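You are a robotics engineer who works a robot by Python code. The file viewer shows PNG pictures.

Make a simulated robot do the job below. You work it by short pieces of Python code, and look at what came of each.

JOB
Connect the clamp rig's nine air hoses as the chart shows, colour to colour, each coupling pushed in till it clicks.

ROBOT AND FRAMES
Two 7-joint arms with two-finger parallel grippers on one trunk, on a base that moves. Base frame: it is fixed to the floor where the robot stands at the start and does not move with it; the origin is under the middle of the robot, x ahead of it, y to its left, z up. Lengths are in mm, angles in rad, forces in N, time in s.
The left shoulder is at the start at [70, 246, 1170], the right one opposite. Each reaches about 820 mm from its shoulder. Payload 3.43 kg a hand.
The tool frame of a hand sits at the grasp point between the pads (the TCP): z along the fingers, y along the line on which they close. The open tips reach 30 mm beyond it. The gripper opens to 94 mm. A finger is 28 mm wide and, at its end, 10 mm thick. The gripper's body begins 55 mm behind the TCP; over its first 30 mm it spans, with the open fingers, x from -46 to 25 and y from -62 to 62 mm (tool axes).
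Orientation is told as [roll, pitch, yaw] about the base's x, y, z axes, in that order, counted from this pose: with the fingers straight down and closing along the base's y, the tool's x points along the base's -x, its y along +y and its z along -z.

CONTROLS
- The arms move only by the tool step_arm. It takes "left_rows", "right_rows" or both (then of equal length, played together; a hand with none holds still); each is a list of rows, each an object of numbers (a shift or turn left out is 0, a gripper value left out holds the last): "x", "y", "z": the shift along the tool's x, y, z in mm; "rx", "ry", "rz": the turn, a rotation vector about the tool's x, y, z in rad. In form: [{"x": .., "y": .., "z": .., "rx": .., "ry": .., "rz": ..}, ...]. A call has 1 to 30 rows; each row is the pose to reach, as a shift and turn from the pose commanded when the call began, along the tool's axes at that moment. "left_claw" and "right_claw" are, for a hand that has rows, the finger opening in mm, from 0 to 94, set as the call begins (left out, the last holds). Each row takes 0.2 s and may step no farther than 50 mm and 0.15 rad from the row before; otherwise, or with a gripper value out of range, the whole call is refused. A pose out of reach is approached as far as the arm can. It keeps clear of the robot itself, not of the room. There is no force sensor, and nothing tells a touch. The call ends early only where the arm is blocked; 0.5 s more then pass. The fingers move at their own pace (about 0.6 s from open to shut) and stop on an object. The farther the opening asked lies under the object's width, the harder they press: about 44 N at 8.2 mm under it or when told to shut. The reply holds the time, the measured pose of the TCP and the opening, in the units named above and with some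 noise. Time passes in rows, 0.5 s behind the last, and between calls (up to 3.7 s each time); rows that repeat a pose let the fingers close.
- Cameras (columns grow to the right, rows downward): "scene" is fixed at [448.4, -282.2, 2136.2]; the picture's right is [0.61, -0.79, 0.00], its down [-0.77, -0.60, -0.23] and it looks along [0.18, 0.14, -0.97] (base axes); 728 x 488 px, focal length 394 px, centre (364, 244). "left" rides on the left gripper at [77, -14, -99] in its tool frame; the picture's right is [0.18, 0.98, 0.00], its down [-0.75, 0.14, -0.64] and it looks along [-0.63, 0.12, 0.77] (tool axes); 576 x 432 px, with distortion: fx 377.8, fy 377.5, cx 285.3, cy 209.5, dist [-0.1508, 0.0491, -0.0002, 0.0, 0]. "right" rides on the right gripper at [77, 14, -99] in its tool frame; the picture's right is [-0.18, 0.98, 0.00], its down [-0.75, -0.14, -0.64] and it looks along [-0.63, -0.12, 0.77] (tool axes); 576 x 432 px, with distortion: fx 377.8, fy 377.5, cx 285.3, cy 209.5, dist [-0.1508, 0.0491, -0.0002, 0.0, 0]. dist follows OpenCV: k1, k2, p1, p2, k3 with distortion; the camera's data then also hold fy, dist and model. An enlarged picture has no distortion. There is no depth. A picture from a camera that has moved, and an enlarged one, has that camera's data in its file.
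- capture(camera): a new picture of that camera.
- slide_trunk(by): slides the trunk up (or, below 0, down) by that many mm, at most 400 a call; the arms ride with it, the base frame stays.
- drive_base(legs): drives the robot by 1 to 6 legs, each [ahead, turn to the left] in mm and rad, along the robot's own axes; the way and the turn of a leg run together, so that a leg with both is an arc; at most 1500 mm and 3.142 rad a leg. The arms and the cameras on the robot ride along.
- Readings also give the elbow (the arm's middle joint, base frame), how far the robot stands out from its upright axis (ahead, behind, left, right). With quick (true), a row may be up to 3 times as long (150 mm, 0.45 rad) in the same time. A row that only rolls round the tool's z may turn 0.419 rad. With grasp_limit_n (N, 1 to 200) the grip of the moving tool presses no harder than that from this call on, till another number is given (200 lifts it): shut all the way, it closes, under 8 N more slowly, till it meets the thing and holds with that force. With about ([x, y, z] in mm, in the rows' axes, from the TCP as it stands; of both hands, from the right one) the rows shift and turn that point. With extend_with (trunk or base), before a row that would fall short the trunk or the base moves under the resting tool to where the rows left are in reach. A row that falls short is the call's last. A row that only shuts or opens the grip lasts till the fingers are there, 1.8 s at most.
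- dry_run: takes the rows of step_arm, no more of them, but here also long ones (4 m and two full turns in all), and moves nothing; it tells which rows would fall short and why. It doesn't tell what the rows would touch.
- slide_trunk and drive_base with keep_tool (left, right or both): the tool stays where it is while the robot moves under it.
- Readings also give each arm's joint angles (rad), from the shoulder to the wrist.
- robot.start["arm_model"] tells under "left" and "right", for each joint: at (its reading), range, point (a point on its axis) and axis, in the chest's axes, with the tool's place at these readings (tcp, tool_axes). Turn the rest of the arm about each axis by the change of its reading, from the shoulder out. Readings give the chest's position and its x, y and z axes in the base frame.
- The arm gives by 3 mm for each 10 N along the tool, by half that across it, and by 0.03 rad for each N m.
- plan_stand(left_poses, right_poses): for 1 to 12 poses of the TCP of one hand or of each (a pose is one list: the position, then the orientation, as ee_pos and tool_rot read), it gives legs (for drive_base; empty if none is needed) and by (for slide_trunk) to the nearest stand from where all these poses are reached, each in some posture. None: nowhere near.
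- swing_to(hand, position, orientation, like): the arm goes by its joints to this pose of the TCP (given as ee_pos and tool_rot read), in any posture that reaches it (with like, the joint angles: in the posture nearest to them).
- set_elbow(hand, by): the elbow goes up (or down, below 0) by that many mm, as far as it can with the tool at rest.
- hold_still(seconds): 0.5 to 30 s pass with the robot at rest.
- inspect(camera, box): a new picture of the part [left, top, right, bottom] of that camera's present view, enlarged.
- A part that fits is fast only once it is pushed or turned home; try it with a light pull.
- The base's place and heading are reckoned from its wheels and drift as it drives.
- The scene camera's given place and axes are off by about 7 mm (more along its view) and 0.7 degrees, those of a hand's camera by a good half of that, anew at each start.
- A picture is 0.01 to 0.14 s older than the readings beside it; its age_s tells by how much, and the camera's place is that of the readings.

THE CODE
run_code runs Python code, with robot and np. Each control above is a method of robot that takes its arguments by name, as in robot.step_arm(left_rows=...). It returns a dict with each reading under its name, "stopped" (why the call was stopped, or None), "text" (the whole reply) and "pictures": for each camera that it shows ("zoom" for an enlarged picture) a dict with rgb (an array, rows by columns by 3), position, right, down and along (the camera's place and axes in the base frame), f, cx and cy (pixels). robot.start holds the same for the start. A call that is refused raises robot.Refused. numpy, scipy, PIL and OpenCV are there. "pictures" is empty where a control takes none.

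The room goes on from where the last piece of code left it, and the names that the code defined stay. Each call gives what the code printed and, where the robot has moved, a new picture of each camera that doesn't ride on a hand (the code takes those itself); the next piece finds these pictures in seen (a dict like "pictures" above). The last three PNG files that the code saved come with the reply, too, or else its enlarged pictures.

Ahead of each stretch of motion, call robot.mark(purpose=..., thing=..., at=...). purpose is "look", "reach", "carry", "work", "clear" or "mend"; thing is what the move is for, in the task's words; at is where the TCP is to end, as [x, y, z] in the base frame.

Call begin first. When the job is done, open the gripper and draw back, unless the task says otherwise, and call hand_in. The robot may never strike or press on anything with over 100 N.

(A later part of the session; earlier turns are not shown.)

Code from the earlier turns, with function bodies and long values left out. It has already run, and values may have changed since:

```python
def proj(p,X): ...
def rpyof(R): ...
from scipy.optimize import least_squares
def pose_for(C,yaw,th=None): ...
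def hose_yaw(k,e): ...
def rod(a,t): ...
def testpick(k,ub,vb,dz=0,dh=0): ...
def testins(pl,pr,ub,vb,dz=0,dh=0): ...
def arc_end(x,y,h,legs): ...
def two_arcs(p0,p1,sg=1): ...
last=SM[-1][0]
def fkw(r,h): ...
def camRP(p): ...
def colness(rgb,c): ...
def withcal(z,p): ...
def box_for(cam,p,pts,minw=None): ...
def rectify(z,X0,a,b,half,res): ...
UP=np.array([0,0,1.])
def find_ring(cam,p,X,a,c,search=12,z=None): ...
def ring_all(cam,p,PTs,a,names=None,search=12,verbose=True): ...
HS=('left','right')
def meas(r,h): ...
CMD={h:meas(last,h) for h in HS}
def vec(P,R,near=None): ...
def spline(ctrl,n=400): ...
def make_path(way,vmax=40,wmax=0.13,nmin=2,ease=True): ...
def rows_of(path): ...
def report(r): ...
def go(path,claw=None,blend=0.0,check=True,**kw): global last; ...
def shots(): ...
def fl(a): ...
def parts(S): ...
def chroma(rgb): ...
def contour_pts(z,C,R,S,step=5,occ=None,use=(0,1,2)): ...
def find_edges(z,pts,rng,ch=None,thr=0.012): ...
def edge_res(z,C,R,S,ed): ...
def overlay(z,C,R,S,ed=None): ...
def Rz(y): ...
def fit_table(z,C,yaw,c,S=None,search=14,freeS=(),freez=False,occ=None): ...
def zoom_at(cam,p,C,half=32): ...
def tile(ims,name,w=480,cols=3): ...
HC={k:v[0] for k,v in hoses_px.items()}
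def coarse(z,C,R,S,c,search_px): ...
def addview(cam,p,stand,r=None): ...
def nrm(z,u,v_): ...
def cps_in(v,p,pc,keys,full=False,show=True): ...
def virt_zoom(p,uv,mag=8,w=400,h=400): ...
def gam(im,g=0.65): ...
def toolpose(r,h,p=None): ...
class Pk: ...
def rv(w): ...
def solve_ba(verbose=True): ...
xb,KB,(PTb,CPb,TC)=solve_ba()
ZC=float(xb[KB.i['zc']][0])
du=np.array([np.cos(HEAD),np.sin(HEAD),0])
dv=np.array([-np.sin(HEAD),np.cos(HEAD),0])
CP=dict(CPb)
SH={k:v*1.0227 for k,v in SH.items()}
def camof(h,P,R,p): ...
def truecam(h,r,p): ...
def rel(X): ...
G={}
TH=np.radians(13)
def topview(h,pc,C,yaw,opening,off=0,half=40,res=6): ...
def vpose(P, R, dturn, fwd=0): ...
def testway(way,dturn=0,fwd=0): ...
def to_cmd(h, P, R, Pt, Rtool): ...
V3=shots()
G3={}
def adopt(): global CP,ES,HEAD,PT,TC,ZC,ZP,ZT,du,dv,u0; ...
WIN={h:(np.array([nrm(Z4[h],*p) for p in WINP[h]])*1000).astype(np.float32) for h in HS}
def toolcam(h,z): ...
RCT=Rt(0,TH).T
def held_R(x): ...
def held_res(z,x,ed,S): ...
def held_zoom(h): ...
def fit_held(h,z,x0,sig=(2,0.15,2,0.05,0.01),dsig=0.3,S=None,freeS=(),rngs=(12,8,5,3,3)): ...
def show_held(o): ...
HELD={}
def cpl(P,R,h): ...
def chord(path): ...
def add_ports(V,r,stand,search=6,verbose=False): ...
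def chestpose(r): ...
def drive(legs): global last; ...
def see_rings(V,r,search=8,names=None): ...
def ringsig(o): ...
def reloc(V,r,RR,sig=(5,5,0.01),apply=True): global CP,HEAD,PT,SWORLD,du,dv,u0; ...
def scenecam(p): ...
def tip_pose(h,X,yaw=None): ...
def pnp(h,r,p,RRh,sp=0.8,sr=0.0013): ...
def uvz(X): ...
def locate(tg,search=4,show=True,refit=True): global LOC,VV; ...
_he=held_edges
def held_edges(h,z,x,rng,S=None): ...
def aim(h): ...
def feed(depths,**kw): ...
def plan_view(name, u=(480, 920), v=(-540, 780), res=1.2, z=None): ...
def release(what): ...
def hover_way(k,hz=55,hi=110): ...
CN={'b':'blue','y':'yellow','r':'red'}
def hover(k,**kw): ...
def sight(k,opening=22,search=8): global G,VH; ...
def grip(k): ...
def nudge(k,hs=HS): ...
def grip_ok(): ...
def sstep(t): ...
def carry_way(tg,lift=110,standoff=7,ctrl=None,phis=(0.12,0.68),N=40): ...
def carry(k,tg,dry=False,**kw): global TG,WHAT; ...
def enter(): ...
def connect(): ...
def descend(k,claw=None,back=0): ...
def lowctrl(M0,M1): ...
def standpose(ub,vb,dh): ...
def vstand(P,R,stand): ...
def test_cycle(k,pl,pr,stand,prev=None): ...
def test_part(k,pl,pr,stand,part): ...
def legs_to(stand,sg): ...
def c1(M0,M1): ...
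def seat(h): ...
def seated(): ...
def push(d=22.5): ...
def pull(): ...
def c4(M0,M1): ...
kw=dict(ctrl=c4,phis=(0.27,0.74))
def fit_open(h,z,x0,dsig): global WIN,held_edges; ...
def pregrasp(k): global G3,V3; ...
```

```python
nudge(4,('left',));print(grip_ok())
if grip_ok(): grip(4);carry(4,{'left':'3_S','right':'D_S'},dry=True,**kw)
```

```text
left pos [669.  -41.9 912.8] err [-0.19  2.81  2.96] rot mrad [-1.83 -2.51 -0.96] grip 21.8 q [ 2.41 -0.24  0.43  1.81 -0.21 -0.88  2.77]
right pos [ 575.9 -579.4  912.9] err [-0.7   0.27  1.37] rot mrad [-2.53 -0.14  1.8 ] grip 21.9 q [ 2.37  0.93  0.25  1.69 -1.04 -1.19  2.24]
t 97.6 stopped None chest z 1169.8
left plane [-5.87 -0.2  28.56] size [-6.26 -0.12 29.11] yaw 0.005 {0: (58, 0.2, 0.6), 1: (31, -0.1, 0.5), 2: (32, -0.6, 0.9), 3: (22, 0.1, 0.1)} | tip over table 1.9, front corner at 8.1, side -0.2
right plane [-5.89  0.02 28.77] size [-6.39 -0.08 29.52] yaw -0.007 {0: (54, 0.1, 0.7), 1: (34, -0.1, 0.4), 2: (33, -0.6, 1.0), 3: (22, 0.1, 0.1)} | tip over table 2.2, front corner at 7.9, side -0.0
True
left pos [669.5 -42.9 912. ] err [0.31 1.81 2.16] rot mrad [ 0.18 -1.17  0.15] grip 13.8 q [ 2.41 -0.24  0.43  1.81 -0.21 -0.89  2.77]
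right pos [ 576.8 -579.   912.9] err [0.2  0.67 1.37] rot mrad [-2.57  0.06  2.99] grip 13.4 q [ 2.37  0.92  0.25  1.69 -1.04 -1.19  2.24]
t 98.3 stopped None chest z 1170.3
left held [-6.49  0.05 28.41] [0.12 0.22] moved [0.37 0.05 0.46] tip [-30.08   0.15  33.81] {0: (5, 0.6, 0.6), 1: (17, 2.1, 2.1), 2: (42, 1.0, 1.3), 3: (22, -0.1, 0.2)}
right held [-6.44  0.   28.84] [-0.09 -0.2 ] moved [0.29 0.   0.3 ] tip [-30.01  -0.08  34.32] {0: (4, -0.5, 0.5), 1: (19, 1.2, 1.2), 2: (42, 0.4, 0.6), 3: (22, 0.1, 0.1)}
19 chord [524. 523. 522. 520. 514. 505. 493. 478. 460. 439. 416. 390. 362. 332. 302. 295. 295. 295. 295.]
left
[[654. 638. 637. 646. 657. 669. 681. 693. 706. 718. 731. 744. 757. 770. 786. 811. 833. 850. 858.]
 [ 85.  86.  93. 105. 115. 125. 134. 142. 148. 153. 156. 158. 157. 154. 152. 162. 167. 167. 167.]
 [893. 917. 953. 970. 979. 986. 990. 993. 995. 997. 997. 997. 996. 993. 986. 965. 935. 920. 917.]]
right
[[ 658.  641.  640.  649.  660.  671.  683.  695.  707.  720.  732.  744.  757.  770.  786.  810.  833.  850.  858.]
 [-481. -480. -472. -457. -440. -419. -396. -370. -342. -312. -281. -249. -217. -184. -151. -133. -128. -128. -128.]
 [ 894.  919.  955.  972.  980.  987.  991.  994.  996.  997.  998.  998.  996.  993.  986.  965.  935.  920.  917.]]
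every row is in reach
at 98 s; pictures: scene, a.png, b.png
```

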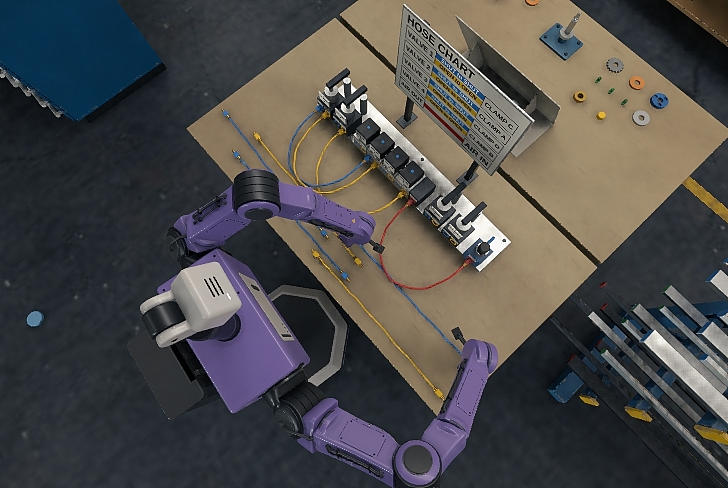

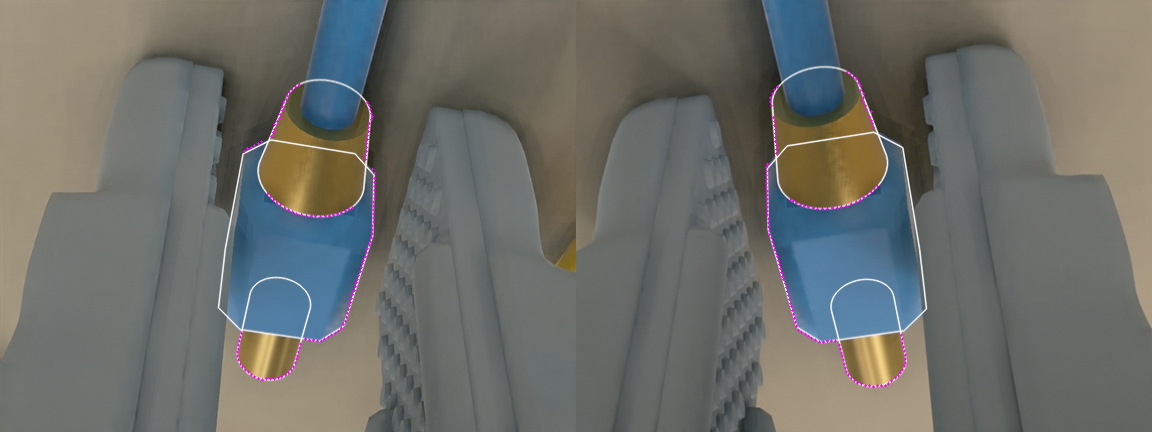

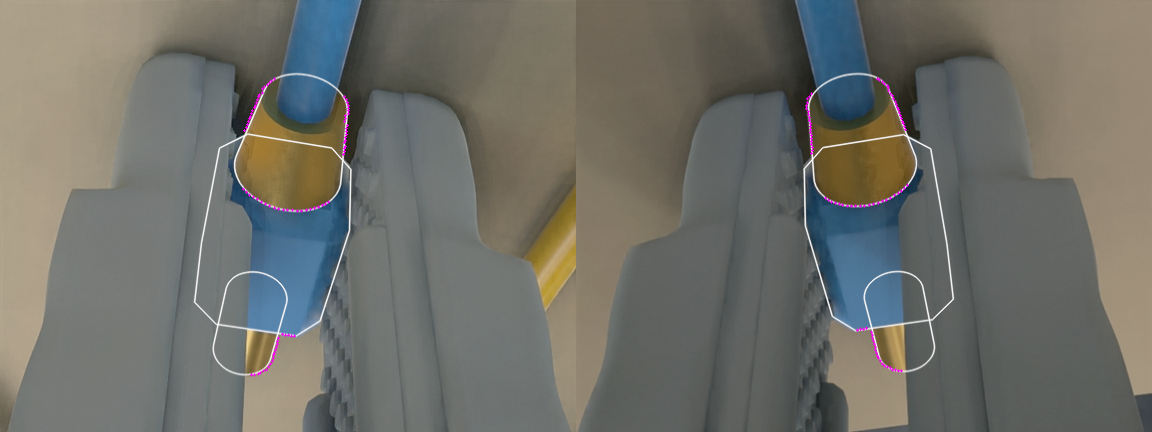

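```python
def c4(M0,M1):
    top=lambda X:np.r_[X[:2],ZC+110];W=M1-du*85
    return [M0,M0-du*14+UP*14,M0-du*30+UP*36,top(M0-du*22+dv*10)-UP*5,top(0.15*M0+0.85*W)+UP*8,M1-du*45+UP*56,M1-du*20+UP*3,M1]
carry(4,{'left':'3_S','right':'D_S'},ctrl=c4,phis=(0.0,0.72))
plan_view('b.png');
```

```text
20 chord [524. 522. 516. 509. 498. 484. 468. 449. 428. 406. 385. 365. 345. 326. 307. 295. 295. 295. 295. 295.]
left pos [861.2  16.3 943.3] err [-0.63 -0.11  0.46] rot mrad [ 5.58 -1.68  3.79] grip 13.8 q [ 2.11  0.41  0.63  1.49 -0.86 -1.    1.14]
right pos [ 810.5 -271.3  941.9] err [ 0.47  2.59 -1.45] rot mrad [ 0.07 -3.24  1.68] grip 13.4 q [ 1.91  0.25  0.88  1.23 -0.87 -1.15  1.04]
t 102.9 stopped None chest z 1169.5
left 3_S tip-port u,v,z [-9.52  1.33  0.3 ] axis mrad [11.62 14.14] slip [0.04 0.04 0.07] pitch 0.66 | tool-cmd [-2.57  0.94 -0.07] | y [-1.62  1.24 -1.   -1.2   0.37 -0.14] sd [0.06 0.08 0.07] res 0.35 {'1_S': 240, '1_O': 240, '2_S': 130, '3_S': 66, '3_O': 168, '4_S': 240, '4_O': 149}
right D_S tip-port u,v,z [-8.39  3.2  -0.03] axis mrad [-4.46  9.33] slip [ 0.09 -0.11 -0.06] pitch 0.42 | tool-cmd [-1.58  3.28 -0.28] | y [-1.72  1.07  1.1   0.77 -0.14 -0.83] sd [0.1  0.09 0.09] res 0.20 {'C_S': 240, 'C_O': 240, 'OUT': 150}
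at 103 s; pictures: scene, a.png, b.png
```

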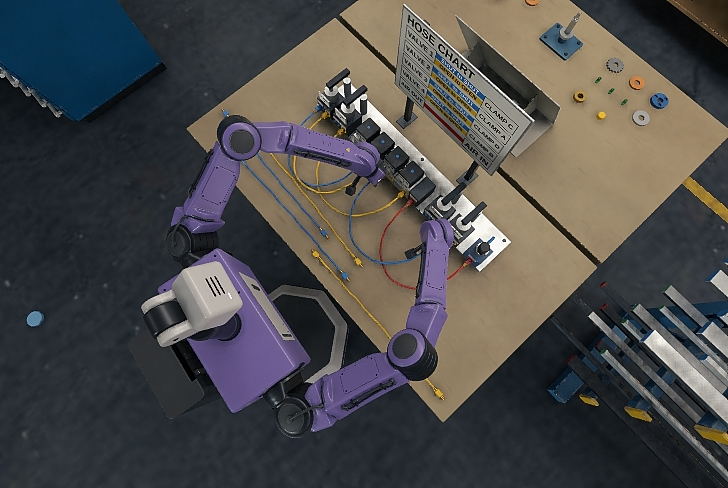

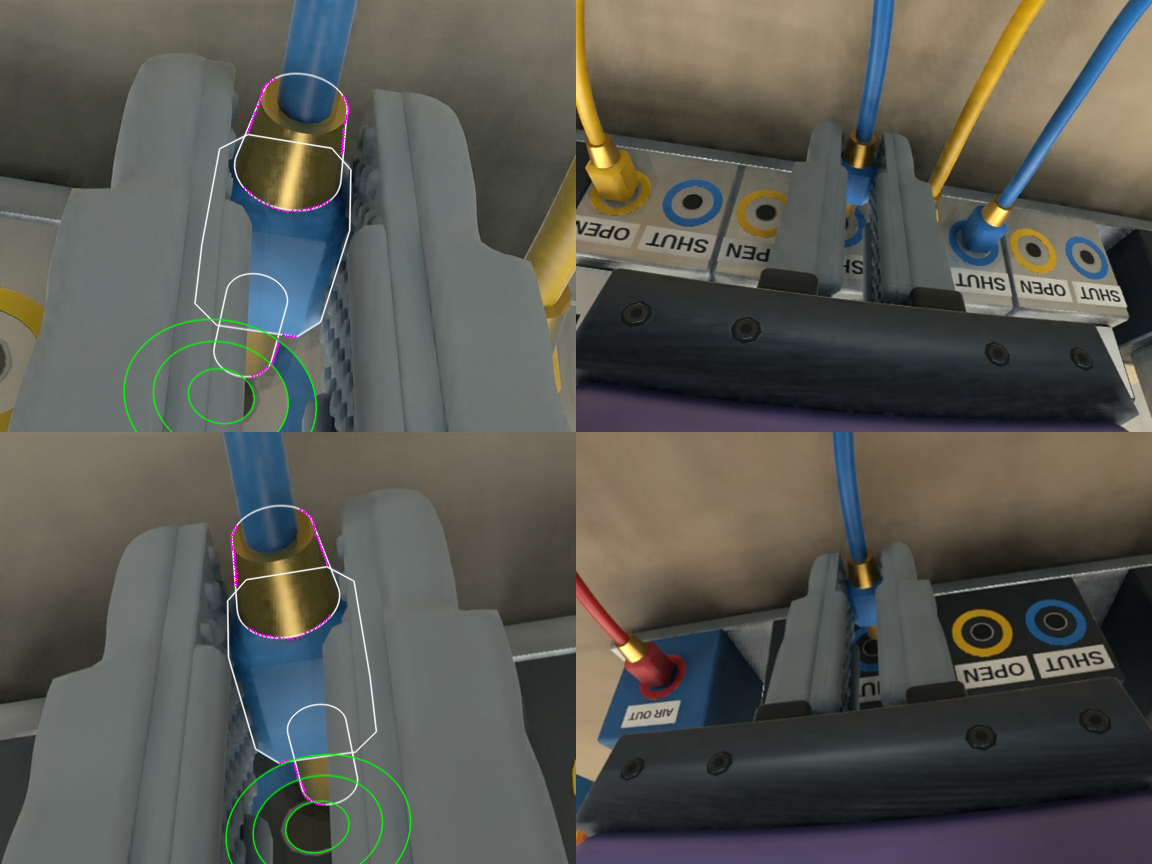

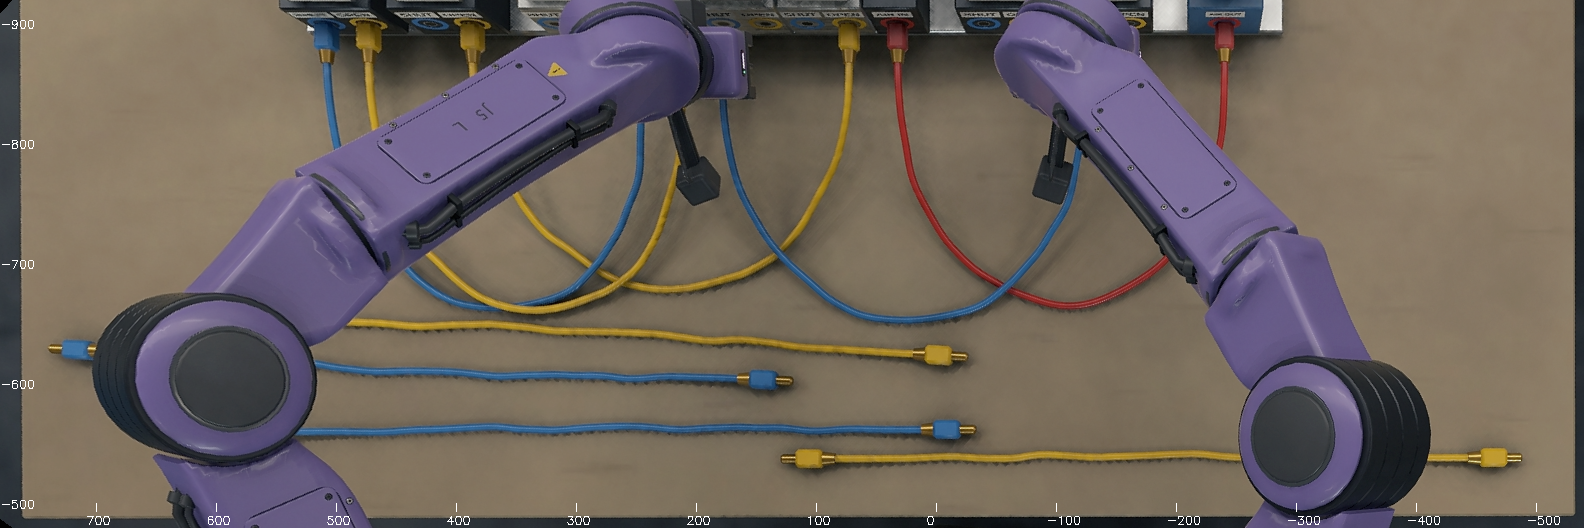

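```python
connect()
```

```text
left pos [875.6  13.  942.5] err [-2.27  0.8  -0.04] rot mrad [4.69 2.47 2.61] grip 13.8 q [ 2.07  0.39  0.65  1.4  -0.81 -1.03  1.09]
right pos [ 823.6 -277.6  942.4] err [-1.02  2.15 -0.98] rot mrad [ 4.25 -1.72  3.64] grip 13.4 q [ 1.87  0.22  0.89  1.13 -0.83 -1.18  0.98]
t 104.2 stopped None chest z 1169.7
left 3_S tip-port u,v,z [ 4.83 -0.16 -0.63] axis mrad [ 6.09 -1.49] slip [0. 0. 0.] pitch 0.00 | tool-cmd [-4.6  1.  -0.2] | y [-2.26  0.94 -0.43 -0.32  0.18 -0.38] sd [0.05 0.07 0.06] res 0.25 {'1_S': 240, '1_O': 240, '2_S': 128, '3_O': 168, '4_S': 240, '4_O': 150}
right D_S tip-port u,v,z [ 4.58  0.01 -0.51] axis mrad [-0.98 -0.92] slip [0. 0. 0.] pitch 0.00 | tool-cmd [-3.83  2.99 -0.56] | y [-2.62  1.48  0.24 -0.45  0.19  0.03] sd [0.08 0.08 0.07] res 0.17 {'C_S': 240, 'C_O': 240, 'OUT': 152}
entered True
left pos [884.6  11.9 942.3] err [-8.53  2.42 -0.24] rot mrad [ 9.17 12.79  0.58] grip 13.8 q [ 2.03  0.36  0.67  1.31 -0.77 -1.07  1.04]
right pos [ 832.6 -279.   943.5] err [-7.28  3.47  0.12] rot mrad [4.91 8.23 5.66] grip 13.4 q [ 1.83  0.18  0.91  1.02 -0.79 -1.22  0.93]
t 105.4 stopped None chest z 1167.5
left 3_S tip-port u,v,z [13.85 -0.08 -0.7 ] axis mrad [  5.27 -12.2 ] slip [0. 0. 0.] pitch 0.00 | tool-cmd [-10.8    1.04   0.13] | y [-1.49  0.5   0.23 -0.58  0.16 -0.11] sd [0.05 0.06 0.05] res 0.27 {'1_S': 240, '1_O': 240, '2_S': 131, '3_O': 182, '4_S': 240, '4_O': 150}
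right D_S tip-port u,v,z [14.07  0.03 -0.55] axis mrad [  1.37 -11.07] slip [0. 0. 0.] pitch 0.00 | tool-cmd [-9.57  2.97 -0.23] | y [-2.1   1.24 -0.8  -0.28  0.18 -0.13] sd [0.07 0.07 0.06] res 0.17 {'C_S': 240, 'C_O': 240, 'D_O': 90, 'OUT': 154}
seat {'left': 13.08, 'right': 13.46}
clicked True
left pos [884.2  12.2 941.8] err [ 2.89  0.61 -0.74] rot mrad [-0.75 -3.91 -2.59] grip 13.8 q [ 2.06  0.38  0.65  1.38 -0.81 -1.02  1.07]
right pos [ 832.2 -279.1  943.1] err [ 4.13  1.26 -0.28] rot mrad [ 6.01 -6.41  4.66] grip 13.4 q [ 1.86  0.21  0.89  1.09 -0.82 -1.18  0.96]
t 106.5 stopped None chest z 1169.1
left 3_S tip-port u,v,z [13.77 -0.04 -0.59] axis mrad [2.99 5.64] slip [0. 0. 0.] pitch 0.00 | tool-cmd [ 0.65  1.36 -0.42] | y [-2.13  1.09  0.16 -1.02  0.27  0.02] sd [0.05 0.06 0.05] res 0.25 {'1_S': 240, '1_O': 240, '2_S': 130, '3_O': 180, '4_S': 240, '4_O': 150}
right D_S tip-port u,v,z [14.07  0.02 -0.46] axis mrad [1.47 2.84] slip [0. 0. 0.] pitch 0.00 | tool-cmd [ 2.06  2.86 -0.66] | y [-1.92  1.28 -0.53  0.15  0.08  0.05] sd [0.07 0.07 0.06] res 0.15 {'C_S': 240, 'C_O': 240, 'D_O': 88, 'OUT': 153}
seat {'left': 13.12, 'right': 13.56}
holds True
at 106 s; pictures: scene, a.png
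```

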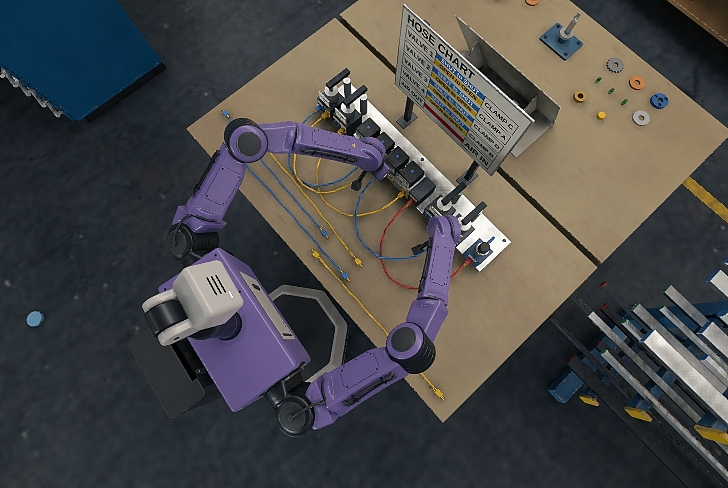

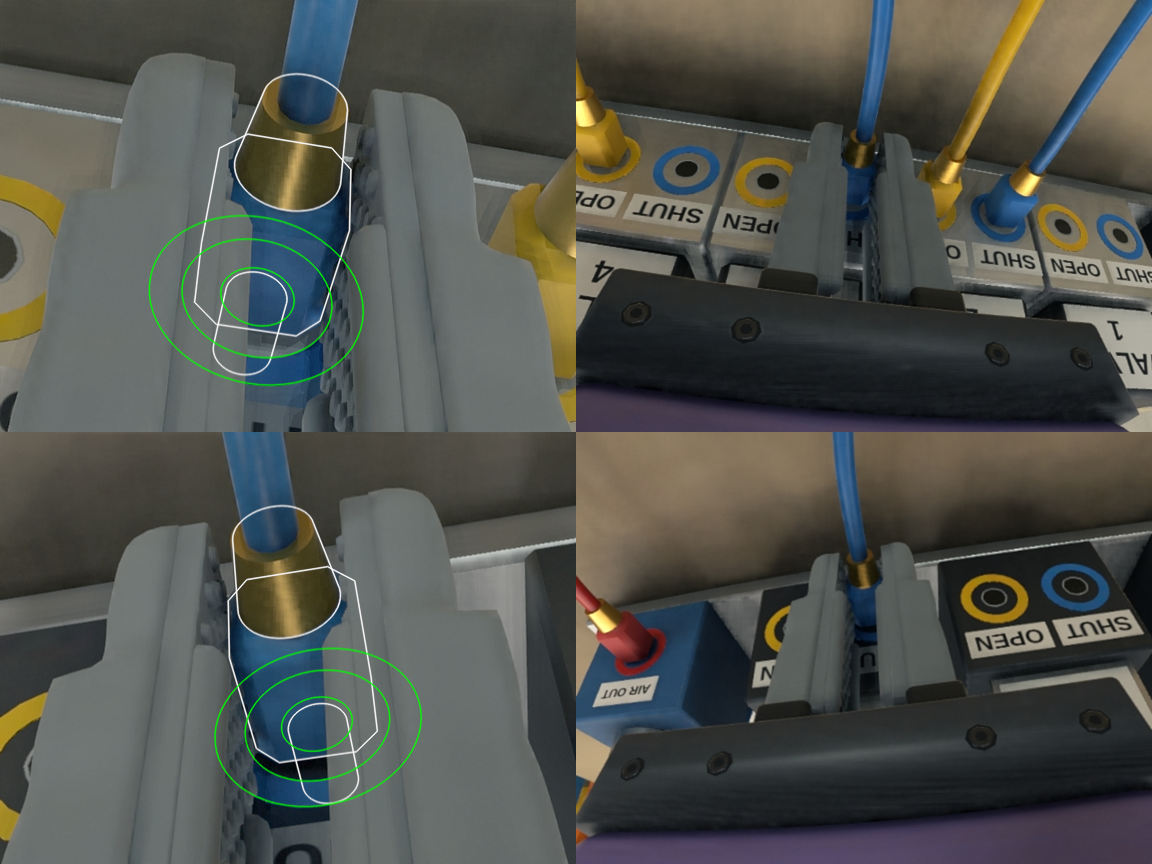

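```python
def grip(k):
    robot.mark(purpose='reach',thing=CN[HC[k]]+' hose couplings',at=fl(CMD['left'][0]))
    go({h:[CMD[h]]*2 for h in HS},claw={h:0 for h in HS},check=False);ims=[]
    for h in HS:
        c=G3[h]['ct'];d=c-TC[h][0];c=c-0.6*d/np.linalg.norm(d);x0=[c[0],0,c[2],G3[h]['pitch'],0]
        HELD[h]=fit_held(h,held_zoom(h),x0,sig=(2,0.1,2,0.003,0.003),dsig=0.1,rngs=(10,6,4,3));o=HELD[h]
        print(h,'held',o['x'][:3],np.degrees(o['x'][3:]),'moved',RCT.T@(o['x'][:3]-np.array(x0[:3])),'tip',o['tip'],o['info']);ims.append(show_held(o))
    tile(ims,'b.png',w=576,cols=2)
release('blue hose, now connected')
hover(8,hz=45,hi=85)
sight(8)
```

```text
left pos [863.3  16.6 993.9] err [-0.29  1.85 -0.64] rot mrad [-2.33 -3.5  -2.28] grip 21.7 q [ 2.2   0.44  0.67  1.49 -0.77 -1.11  1.12]
right pos [ 812.3 -274.   994.2] err [ 1.95  3.2  -1.18] rot mrad [-1.49 -1.26  4.62] grip 21.9 q [ 1.98  0.27  0.92  1.22 -0.79 -1.26  1.03]
t 108.6 stopped None chest z 1168.5
left pos [545.9  -5.2 957.2] err [-0.23 -1.57 -0.31] rot mrad [-0.9   2.44  0.82] grip 21.7 q [ 2.77 -0.16  0.67  2.28 -0.23 -0.79  2.93]
right pos [ 449.3 -537.   958.9] err [-2.68  0.28  1.39] rot mrad [1.51 4.9  1.62] grip 21.9 q [ 2.89  0.44 -0.42  2.23 -0.8  -0.66  1.94]
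t 112.2 stopped None chest z 1170.5
left C [538.77 106.24 886.32] moved [0.49 1.38 0.  ] dyaw -0.000 mad 0.88 126 | free dz -1.24 mad 0.70
right C [ 538.89 -463.03  886.32] moved [-0.37 -0.78  0.  ] dyaw 0.001 mad 0.74 135 | free dz -1.43 mad 0.47
at 112 s; pictures: scene, a.png
```

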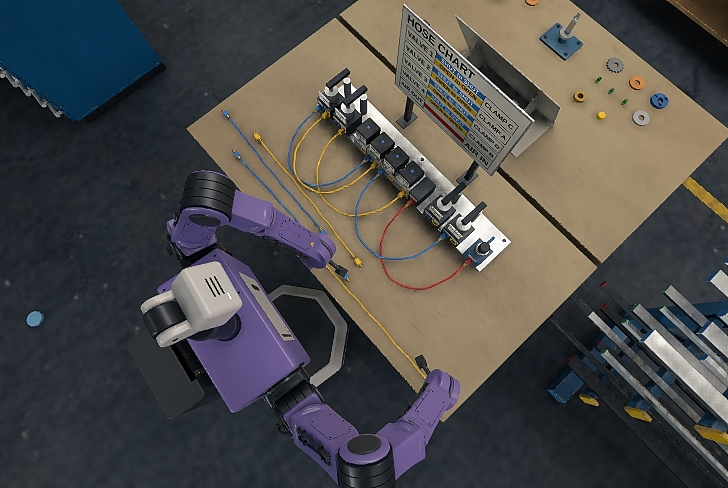

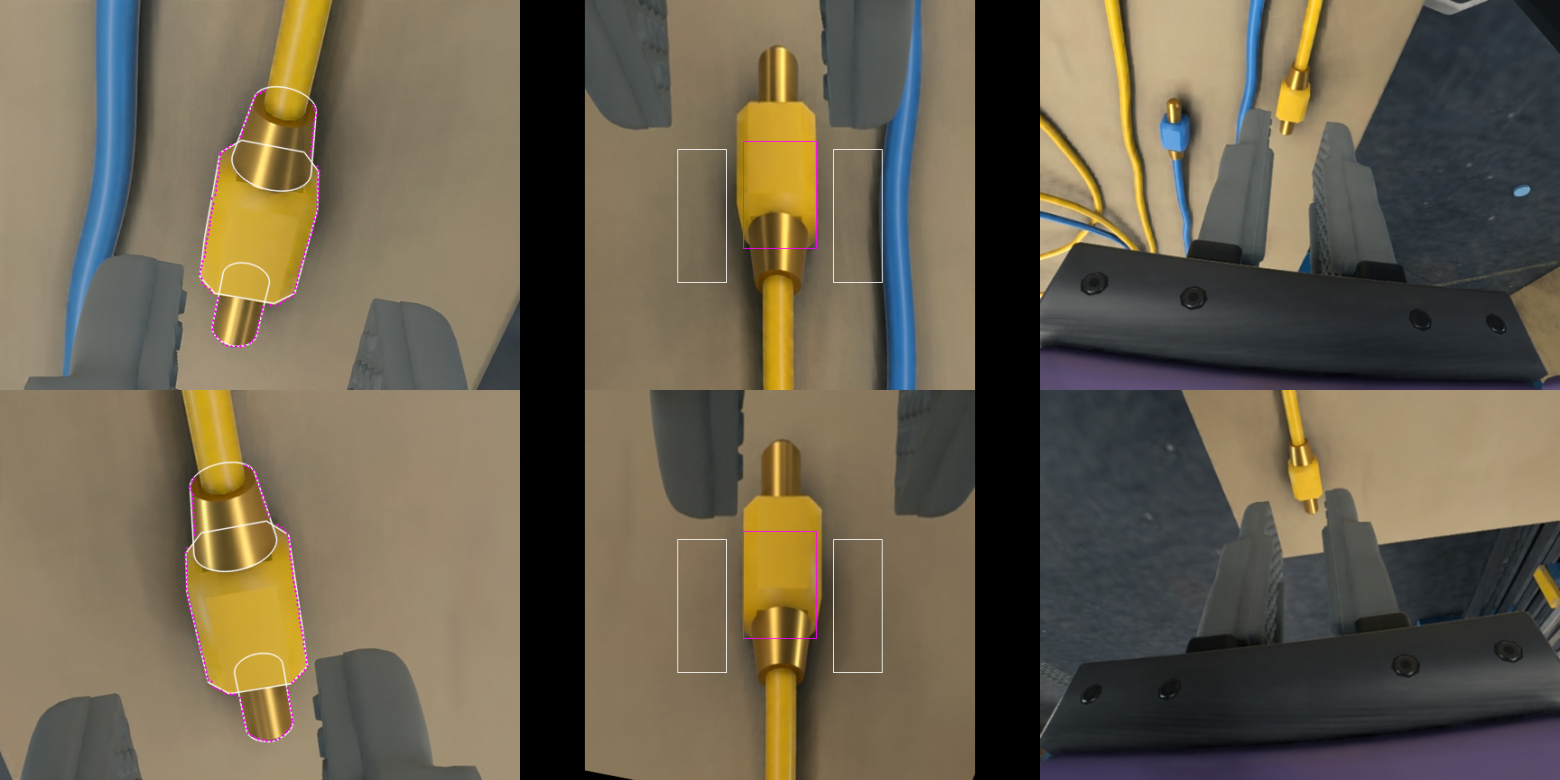

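```python
G['left']['C']=G['left']['C']-du*0.7-dv*1.0
descend(8);print(grip_ok())
if grip_ok(): grip(8);carry(8,{'left':'3_O','right':'D_O'},dry=True)
```

```text
left pos [548.   -2.8 912.3] err [ 1.89 -0.95  0.63] rot mrad [ 0.18 -1.36  2.99] grip 21.6 q [ 2.65 -0.27  0.62  2.25 -0.32 -0.64  2.95]
right pos [ 453.1 -534.7  911.4] err [-0.03  4.02  0.3 ] rot mrad [-0.63 -3.66  0.72] grip 21.9 q [ 2.7   0.43 -0.39  2.2  -0.92 -0.48  2.01]
t 113.8 stopped None chest z 1169.7
left plane [-5.52 -0.52 28.25] size [-5.97 -0.43 28.87] yaw -0.001 {0: (58, 0.4, 1.0), 1: (31, -0.2, 0.3), 2: (32, -1.2, 1.5), 3: (22, -0.2, 0.5)} | tip over table 1.7, front corner at 8.4, side -0.5
right plane [-7.75 -0.7  27.86] size [-9.17 -1.02 30.05] yaw -0.002 {0: (53, 0.2, 0.9), 1: (34, -0.2, 0.4), 2: (33, -0.5, 1.4), 3: (22, 0.2, 0.4)} | tip over table 1.3, front corner at 5.8, side -0.8
True
left pos [547.9  -2.9 912.3] err [ 1.79 -1.05  0.63] rot mrad [ 0.19 -1.29  2.99] grip 13.6 q [ 2.65 -0.27  0.62  2.25 -0.32 -0.64  2.95]
right pos [ 452.9 -534.7  911.3] err [-0.23  4.02  0.2 ] rot mrad [-0.84 -4.37 -0.15] grip 13.7 q [ 2.7   0.43 -0.39  2.2  -0.92 -0.48  2.01]
t 114.6 stopped None chest z 1169.5
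left held [-5.73  0.01 27.73] [0.09 0.27] moved [0.29 0.01 0.35] tip [-29.32   0.13  33.13] {0: (6, 0.5, 0.5), 1: (17, 1.2, 1.2), 2: (42, 0.2, 0.8), 3: (22, -0.2, 0.7)}
right held [-8.22  0.06 28.11] [-0.06 -0.04] moved [0.19 0.06 0.18] tip [-31.79   0.04  33.58] {0: (4, -0.1, 0.1), 1: (17, 0.1, 0.4), 2: (41, -0.2, 1.1), 3: (21, 0.6, 0.8)}
19 chord [527. 526. 525. 522. 516. 507. 495. 480. 462. 441. 417. 391. 363. 333. 302. 295. 295. 295. 295.]
left
[[ 539.  543.  556.  578.  599.  618.  638.  657.  675.  694.  712.  729.  746.  762.  783.  810.  833.  850.  858.]
 [ 106.  108.  118.  132.  142.  149.  155.  159.  160.  160.  157.  152.  146.  137.  127.  131.  133.  133.  133.]
 [ 901.  930.  962.  982.  991.  996.  999. 1001. 1001. 1001. 1000.  998.  995.  992.  984.  963.  934.  920.  917.]]
right
[[ 541.  545.  559.  581.  601.  620.  639.  658.  677.  695.  712.  729.  746.  763.  783.  810.  833.  850.  858.]
 [-464. -460. -450. -433. -416. -397. -377. -355. -332. -308. -282. -256. -230. -203. -176. -164. -162. -162. -162.]
 [ 900.  929.  962.  982.  991.  996.  999. 1001. 1001. 1001. 1000.  998.  995.  992.  984.  963.  934.  920.  917.]]
every row is in reach
at 115 s; pictures: scene, a.png, b.png
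```

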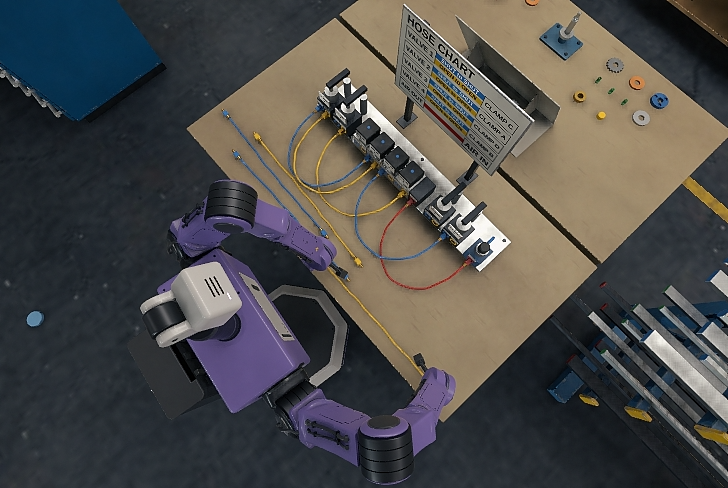

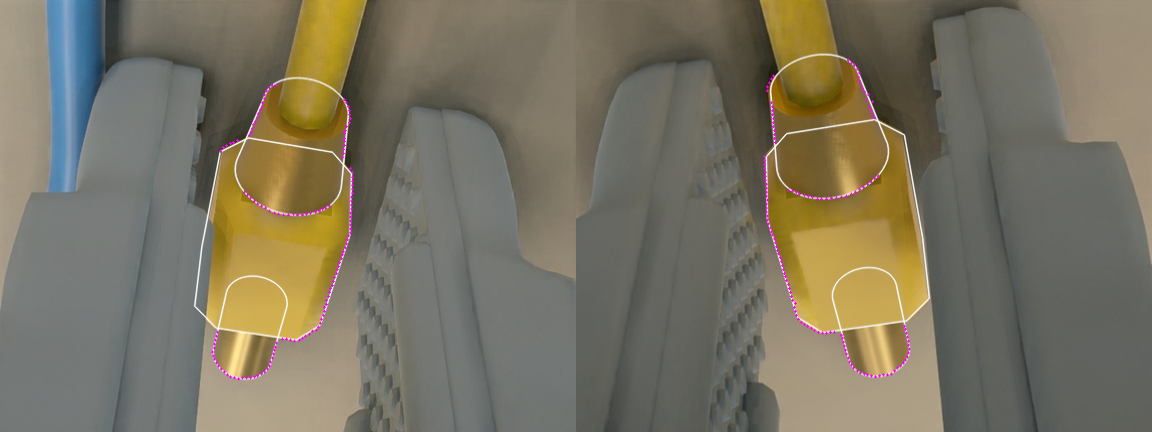

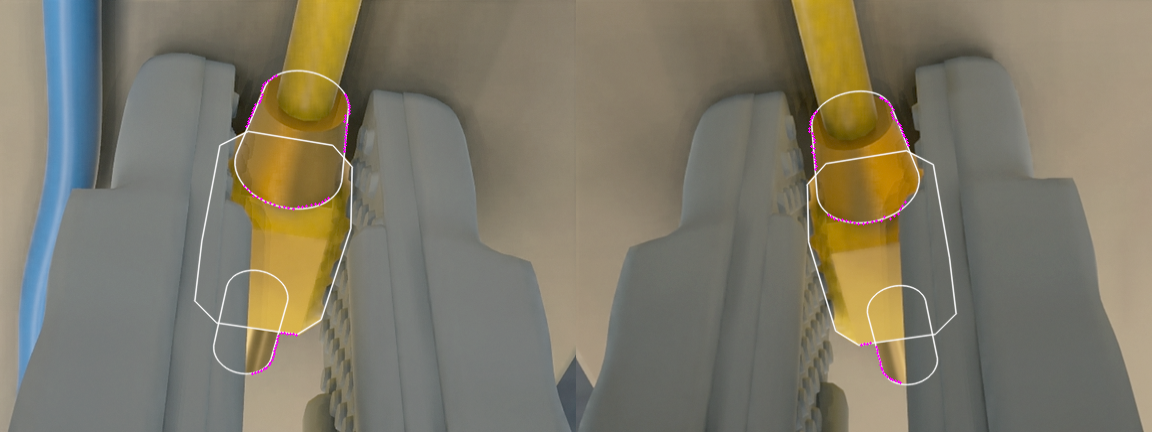

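```python
carry(8,{'left':'3_O','right':'D_O'})
```

```text
19 chord [527. 526. 525. 522. 516. 507. 495. 480. 462. 441. 417. 391. 363. 333. 302. 295. 295. 295. 295.]
left pos [858.5 -15.4 943.5] err [1.77 1.81 1.14] rot mrad [ 3.22 -3.1   4.16] grip 13.6 q [ 2.05  0.36  0.72  1.43 -0.88 -1.06  1.21]
right pos [ 801.5 -304.6  942.5] err [-1.    2.58  0.28] rot mrad [-0.76  0.1   1.17] grip 13.7 q [ 2.02  0.22  0.66  1.26 -0.69 -1.01  0.88]
t 118.9 stopped None chest z 1170.3
left 3_O tip-port u,v,z [-7.19  1.85  1.08] axis mrad [13.21 10.71] slip [ 0.04  0.05 -0.  ] pitch 0.48 | tool-cmd [-0.25  1.47  0.85] | y [-2.14 -0.46 -0.7  -0.47  0.22 -0.83] sd [0.06 0.07 0.07] res 0.20 {'1_S': 188, '1_O': 240, '2_S': 133, '2_O': 146, '3_O': 72, '4_S': 174, '4_O': 146, 'IN': 149}
right D_O tip-port u,v,z [-8.62  2.62  0.35] axis mrad [-6.87 -1.66] slip [ 0.16 -0.05 -0.02] pitch -0.02 | tool-cmd [-1.78  2.82  0.39] | y [-0.55  0.72  0.17  0.14 -0.01  0.14] sd [0.08 0.1  0.08] res 0.11 {'C_S': 210, 'C_O': 240, 'D_S': 71, 'D_O': 54, 'OUT': 148}
at 119 s; pictures: scene, a.png
```

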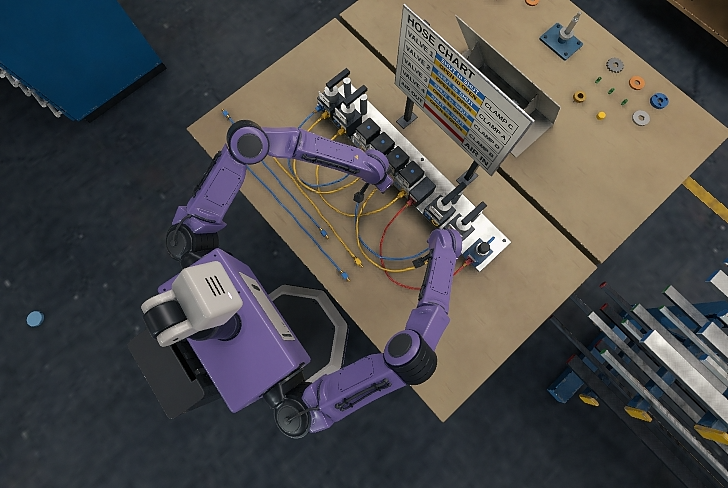

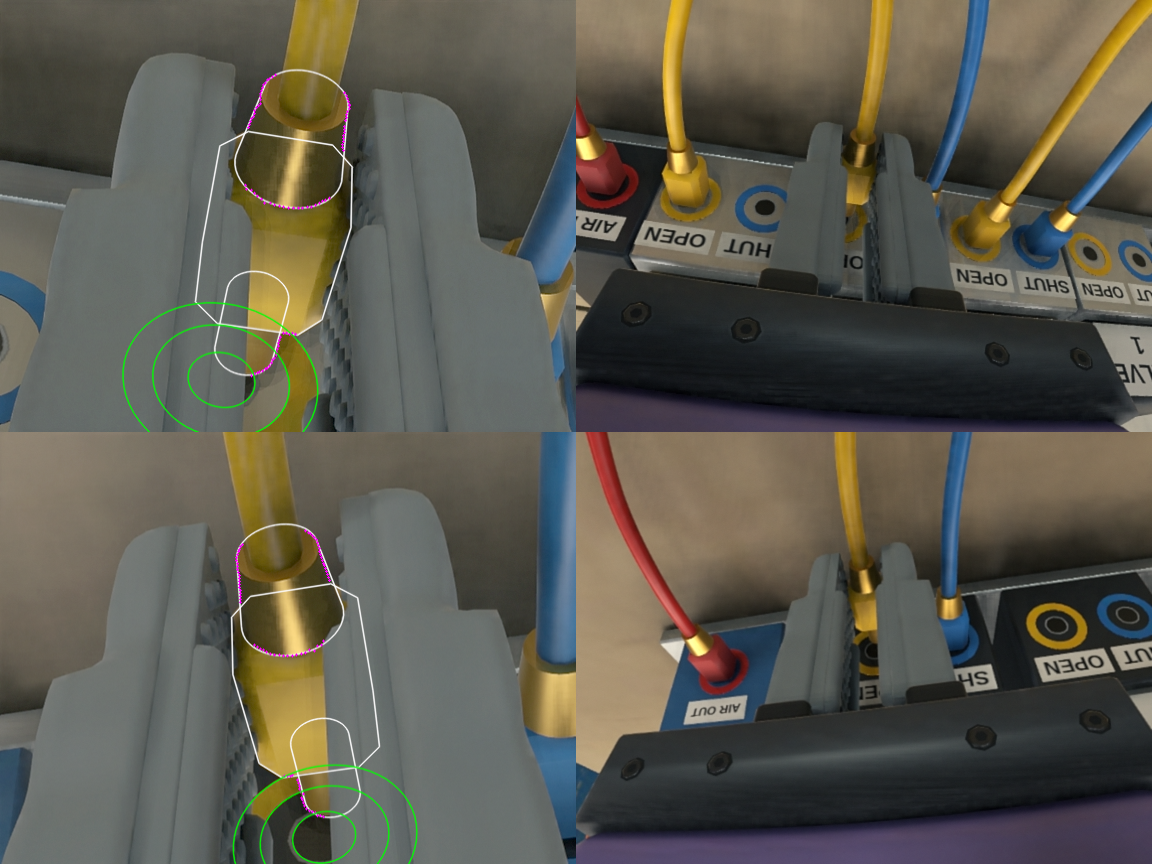

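```python
connect()
plan_view('b.png');
```

```text
left pos [869.8 -20.7 942. ] err [-0.57  0.82  0.72] rot mrad [3.4  1.49 4.07] grip 13.6 q [ 2.02  0.34  0.73  1.35 -0.84 -1.08  1.17]
right pos [ 815.6 -309.9  942.6] err [-1.83  2.6   0.73] rot mrad [2.92 1.67 3.2 ] grip 13.7 q [ 1.97  0.21  0.68  1.16 -0.65 -1.05  0.83]
t 120.3 stopped None chest z 1169.7
left 3_O tip-port u,v,z [ 4.49 -0.18 -0.12] axis mrad [ 8.69 -1.48] slip [0. 0. 0.] pitch 0.00 | tool-cmd [-2.62  1.45  1.06] | y [-1.79  0.89  0.03 -0.3   0.13 -0.41] sd [0.05 0.07 0.06] res 0.21 {'1_O': 230, '2_S': 137, '2_O': 148, '4_S': 168, '4_O': 146, 'IN': 137}
right D_O tip-port u,v,z [5.31 0.14 0.57] axis mrad [ 2.07 -3.73] slip [0. 0. 0.] pitch 0.00 | tool-cmd [-3.25  2.59  1.02] | y [-1.14  0.88  0.43 -0.15  0.06  0.07] sd [0.08 0.1  0.08] res 0.18 {'C_O': 240, 'D_S': 77, 'OUT': 149}
entered True
left pos [877.7 -21.7 943.4] err [-7.93  2.54  2.12] rot mrad [ 5.42 11.87  2.11] grip 13.6 q [ 1.97  0.32  0.75  1.26 -0.8  -1.12  1.12]
right pos [ 823.6 -311.8  943. ] err [-9.08  3.42  1.13] rot mrad [ 4.18 14.14  6.95] grip 13.7 q [ 1.93  0.18  0.7   1.06 -0.61 -1.11  0.79]
t 121.6 stopped None chest z 1170.4
left 3_O tip-port u,v,z [13.29 -0.08 -0.09] axis mrad [  6.76 -11.87] slip [0. 0. 0.] pitch 0.00 | tool-cmd [-9.05  1.62  1.46] | y [-0.81  0.5  -0.84 -0.45  0.15 -0.17] sd [0.05 0.06 0.05] res 0.13 {'1_O': 240, '2_S': 138, '2_O': 148, '4_S': 182, '4_O': 145, 'IN': 117}
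right D_O tip-port u,v,z [12.84  0.15  0.49] axis mrad [  4.43 -16.18] slip [0. 0. 0.] pitch 0.00 | tool-cmd [-10.89   2.54   1.42] | y [-1.67  0.95  0.32  0.19  0.03 -0.35] sd [0.08 0.1  0.07] res 0.27 {'C_O': 240, 'D_S': 86, 'OUT': 150}
seat {'left': 13.19, 'right': 13.38}
clicked True
left pos [877.5 -20.7 942.4] err [3.68 1.44 1.12] rot mrad [ 0.63 -6.92  2.32] grip 13.6 q [ 2.01  0.33  0.73  1.33 -0.84 -1.07  1.15]
right pos [ 823.2 -311.7  942.5] err [2.33 1.41 0.63] rot mrad [ 2.86 -0.72  4.34] grip 13.7 q [ 1.96  0.19  0.68  1.13 -0.64 -1.06  0.81]
t 122.7 stopped None chest z 1169.8
left 3_O tip-port u,v,z [13.15 -0.05  0.02] axis mrad [7.97 7.97] slip [0. 0. 0.] pitch 0.00 | tool-cmd [2.3  1.65 0.86] | y [-1.45  0.1  -0.66 -0.93  0.25  0.42] sd [0.05 0.06 0.05] res 0.13 {'1_O': 224, '2_S': 137, '2_O': 147, '4_S': 182, '4_O': 146, 'IN': 118}
right D_O tip-port u,v,z [12.87  0.15  0.56] axis mrad [ 2.93 -1.5 ] slip [0. 0. 0.] pitch 0.00 | tool-cmd [0.76 2.57 0.93] | y [-1.53  1.02 -0.17 -0.06  0.09 -0.02] sd [0.08 0.1  0.07] res 0.18 {'C_O': 240, 'D_S': 84, 'OUT': 150}
seat {'left': 13.18, 'right': 13.49}
holds True
at 123 s; pictures: scene, a.png, b.png
```

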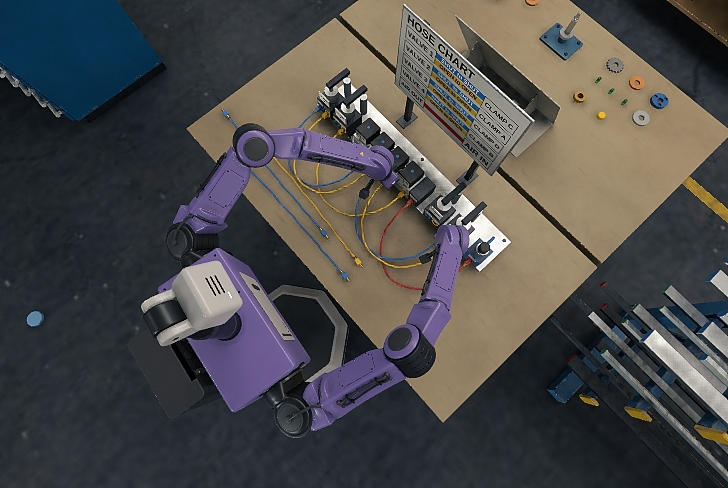

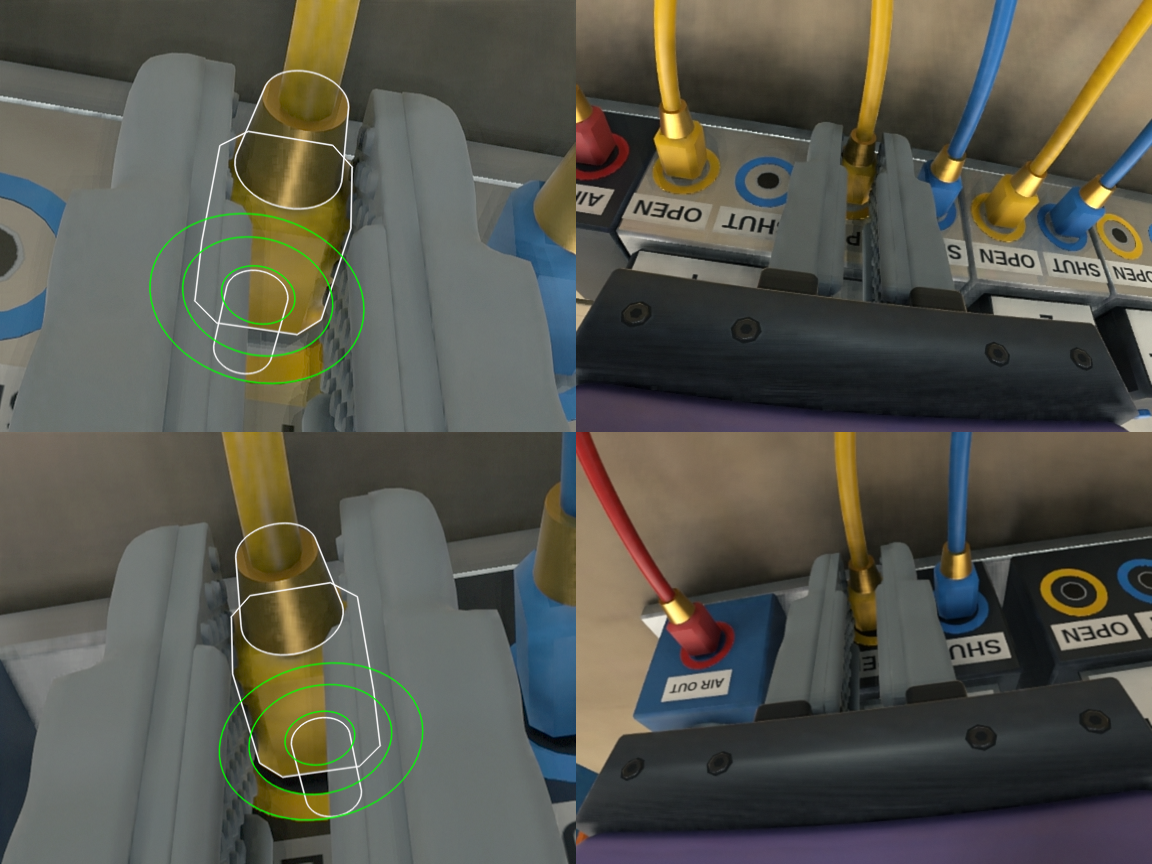

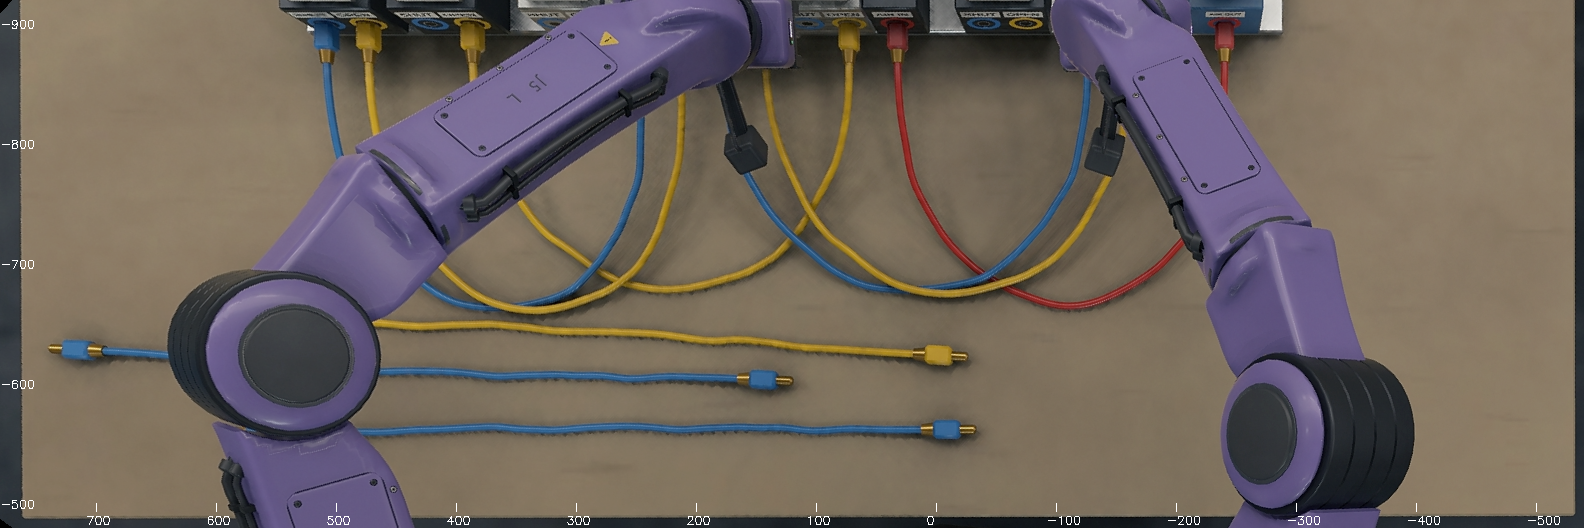

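```python
SL=(212,185,0.05)
chk=[test_cycle(*c,SL) for c in((6,'1_O','C_O'),(5,'B_S','4_S'),(7,'1_S','C_S'))];print(chk)
o0,h0=chestpose(last);o1,h1=standpose(*SL)
def f(a): return (arc_end(o0[0],o0[1],h0,[(-a[0],a[1]),(-a[0],-a[1]+0.1),(a[2],a[3]),(a[2],h1-h0-0.1-a[3])])-np.array([o1[0],o1[1],h1]))[:2]
a=least_squares(lambda a:np.r_[f(a),(a[3]-0.72)*100,(a[1]+0.6)*100],[100,-0.6,100,0.72]).x
legs=[[-a[0],a[1]],[-a[0],-a[1]+0.1],[a[2],a[3]],[a[2],h1-h0-0.1-a[3]]];legs=[fl(l) for l in legs];print(legs)
if all(c=='.' for c in chk):
    path={}
    for h in HS:
        P,R=CMD[h];path[h]=[(P,R),(P,R)]+[(P+UP*a_-du*b,R) for a_,b in((6,1),(18,4),(38,11),(58,28),(70,52),(73,66))]
    robot.mark(purpose='clear',thing='yellow hose, now connected',at=fl(path['left'][-1][0]))
    go(path,claw={h:22 for h in HS},blend=0.3)
    robot.mark(purpose='reach',thing='yellow hose couplings',at=fl(pose_for(CP[(6,'L')],hose_yaw(6,'L'))[0]))
    drive(legs)
    V=shots();RR=see_rings(V,last,14);reloc(V,last,RR);tile([V[h]['rgb'] for h in HS],'a.png',w=576,cols=2)
```

```text
['.', '.', '.']
[[-107.2247638314042, -0.6], [-107.2247638314042, 0.7], [101.89187606174009, 0.72], [101.89187606174009, -0.6706755504989959]]
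left pos [ 810.7  -11.3 1015.3] err [ 1.86 -0.74  1.02] rot mrad [ 1.56 -3.36  2.49] grip 21.8 q [ 2.28  0.44  0.73  1.68 -0.82 -1.16  1.32]
right pos [ 758.2 -301.4 1013.2] err [ 2.31  0.13 -1.67] rot mrad [ 3.58 -2.55 -3.75] grip 21.7 q [ 2.26  0.33  0.66  1.52 -0.66 -1.07  0.96]
t 125.1 stopped None chest z 1171.3
left pos [ 823.7  238.6 1015.6] err [ 1.57 -1.4   1.01] rot mrad [ 1.46 -2.08  0.6 ] grip 21.8 q [ 2.29  0.44  0.72  1.67 -0.81 -1.15  1.32]
right pos [ 821.5  -54.5 1014.5] err [2.04 0.96 0.13] rot mrad [-4.5  -1.93 -4.21] grip 21.7 q [ 2.27  0.32  0.65  1.52 -0.65 -1.07  0.96]
t 133.0 stopped None chest z 1170.3
stand u,v,dh 214.98597793723474 187.22403502320637 0.07117426920465403
drift [2.07 0.87] mrad 0.5 rms 0.42 [-0.74  1.16 -0.48  0.33  0.31  0.12  0.7  -1.18 -0.61  0.53 -0.2  -0.61] {'left': ['B_S', '1_S', '1_O', '2_S'], 'right': ['1_O', '2_S', '2_O', '3_S', '4_S', '4_O', 'IN', 'C_S', 'C_O']}
at 133 s; pictures: scene, a.png
```

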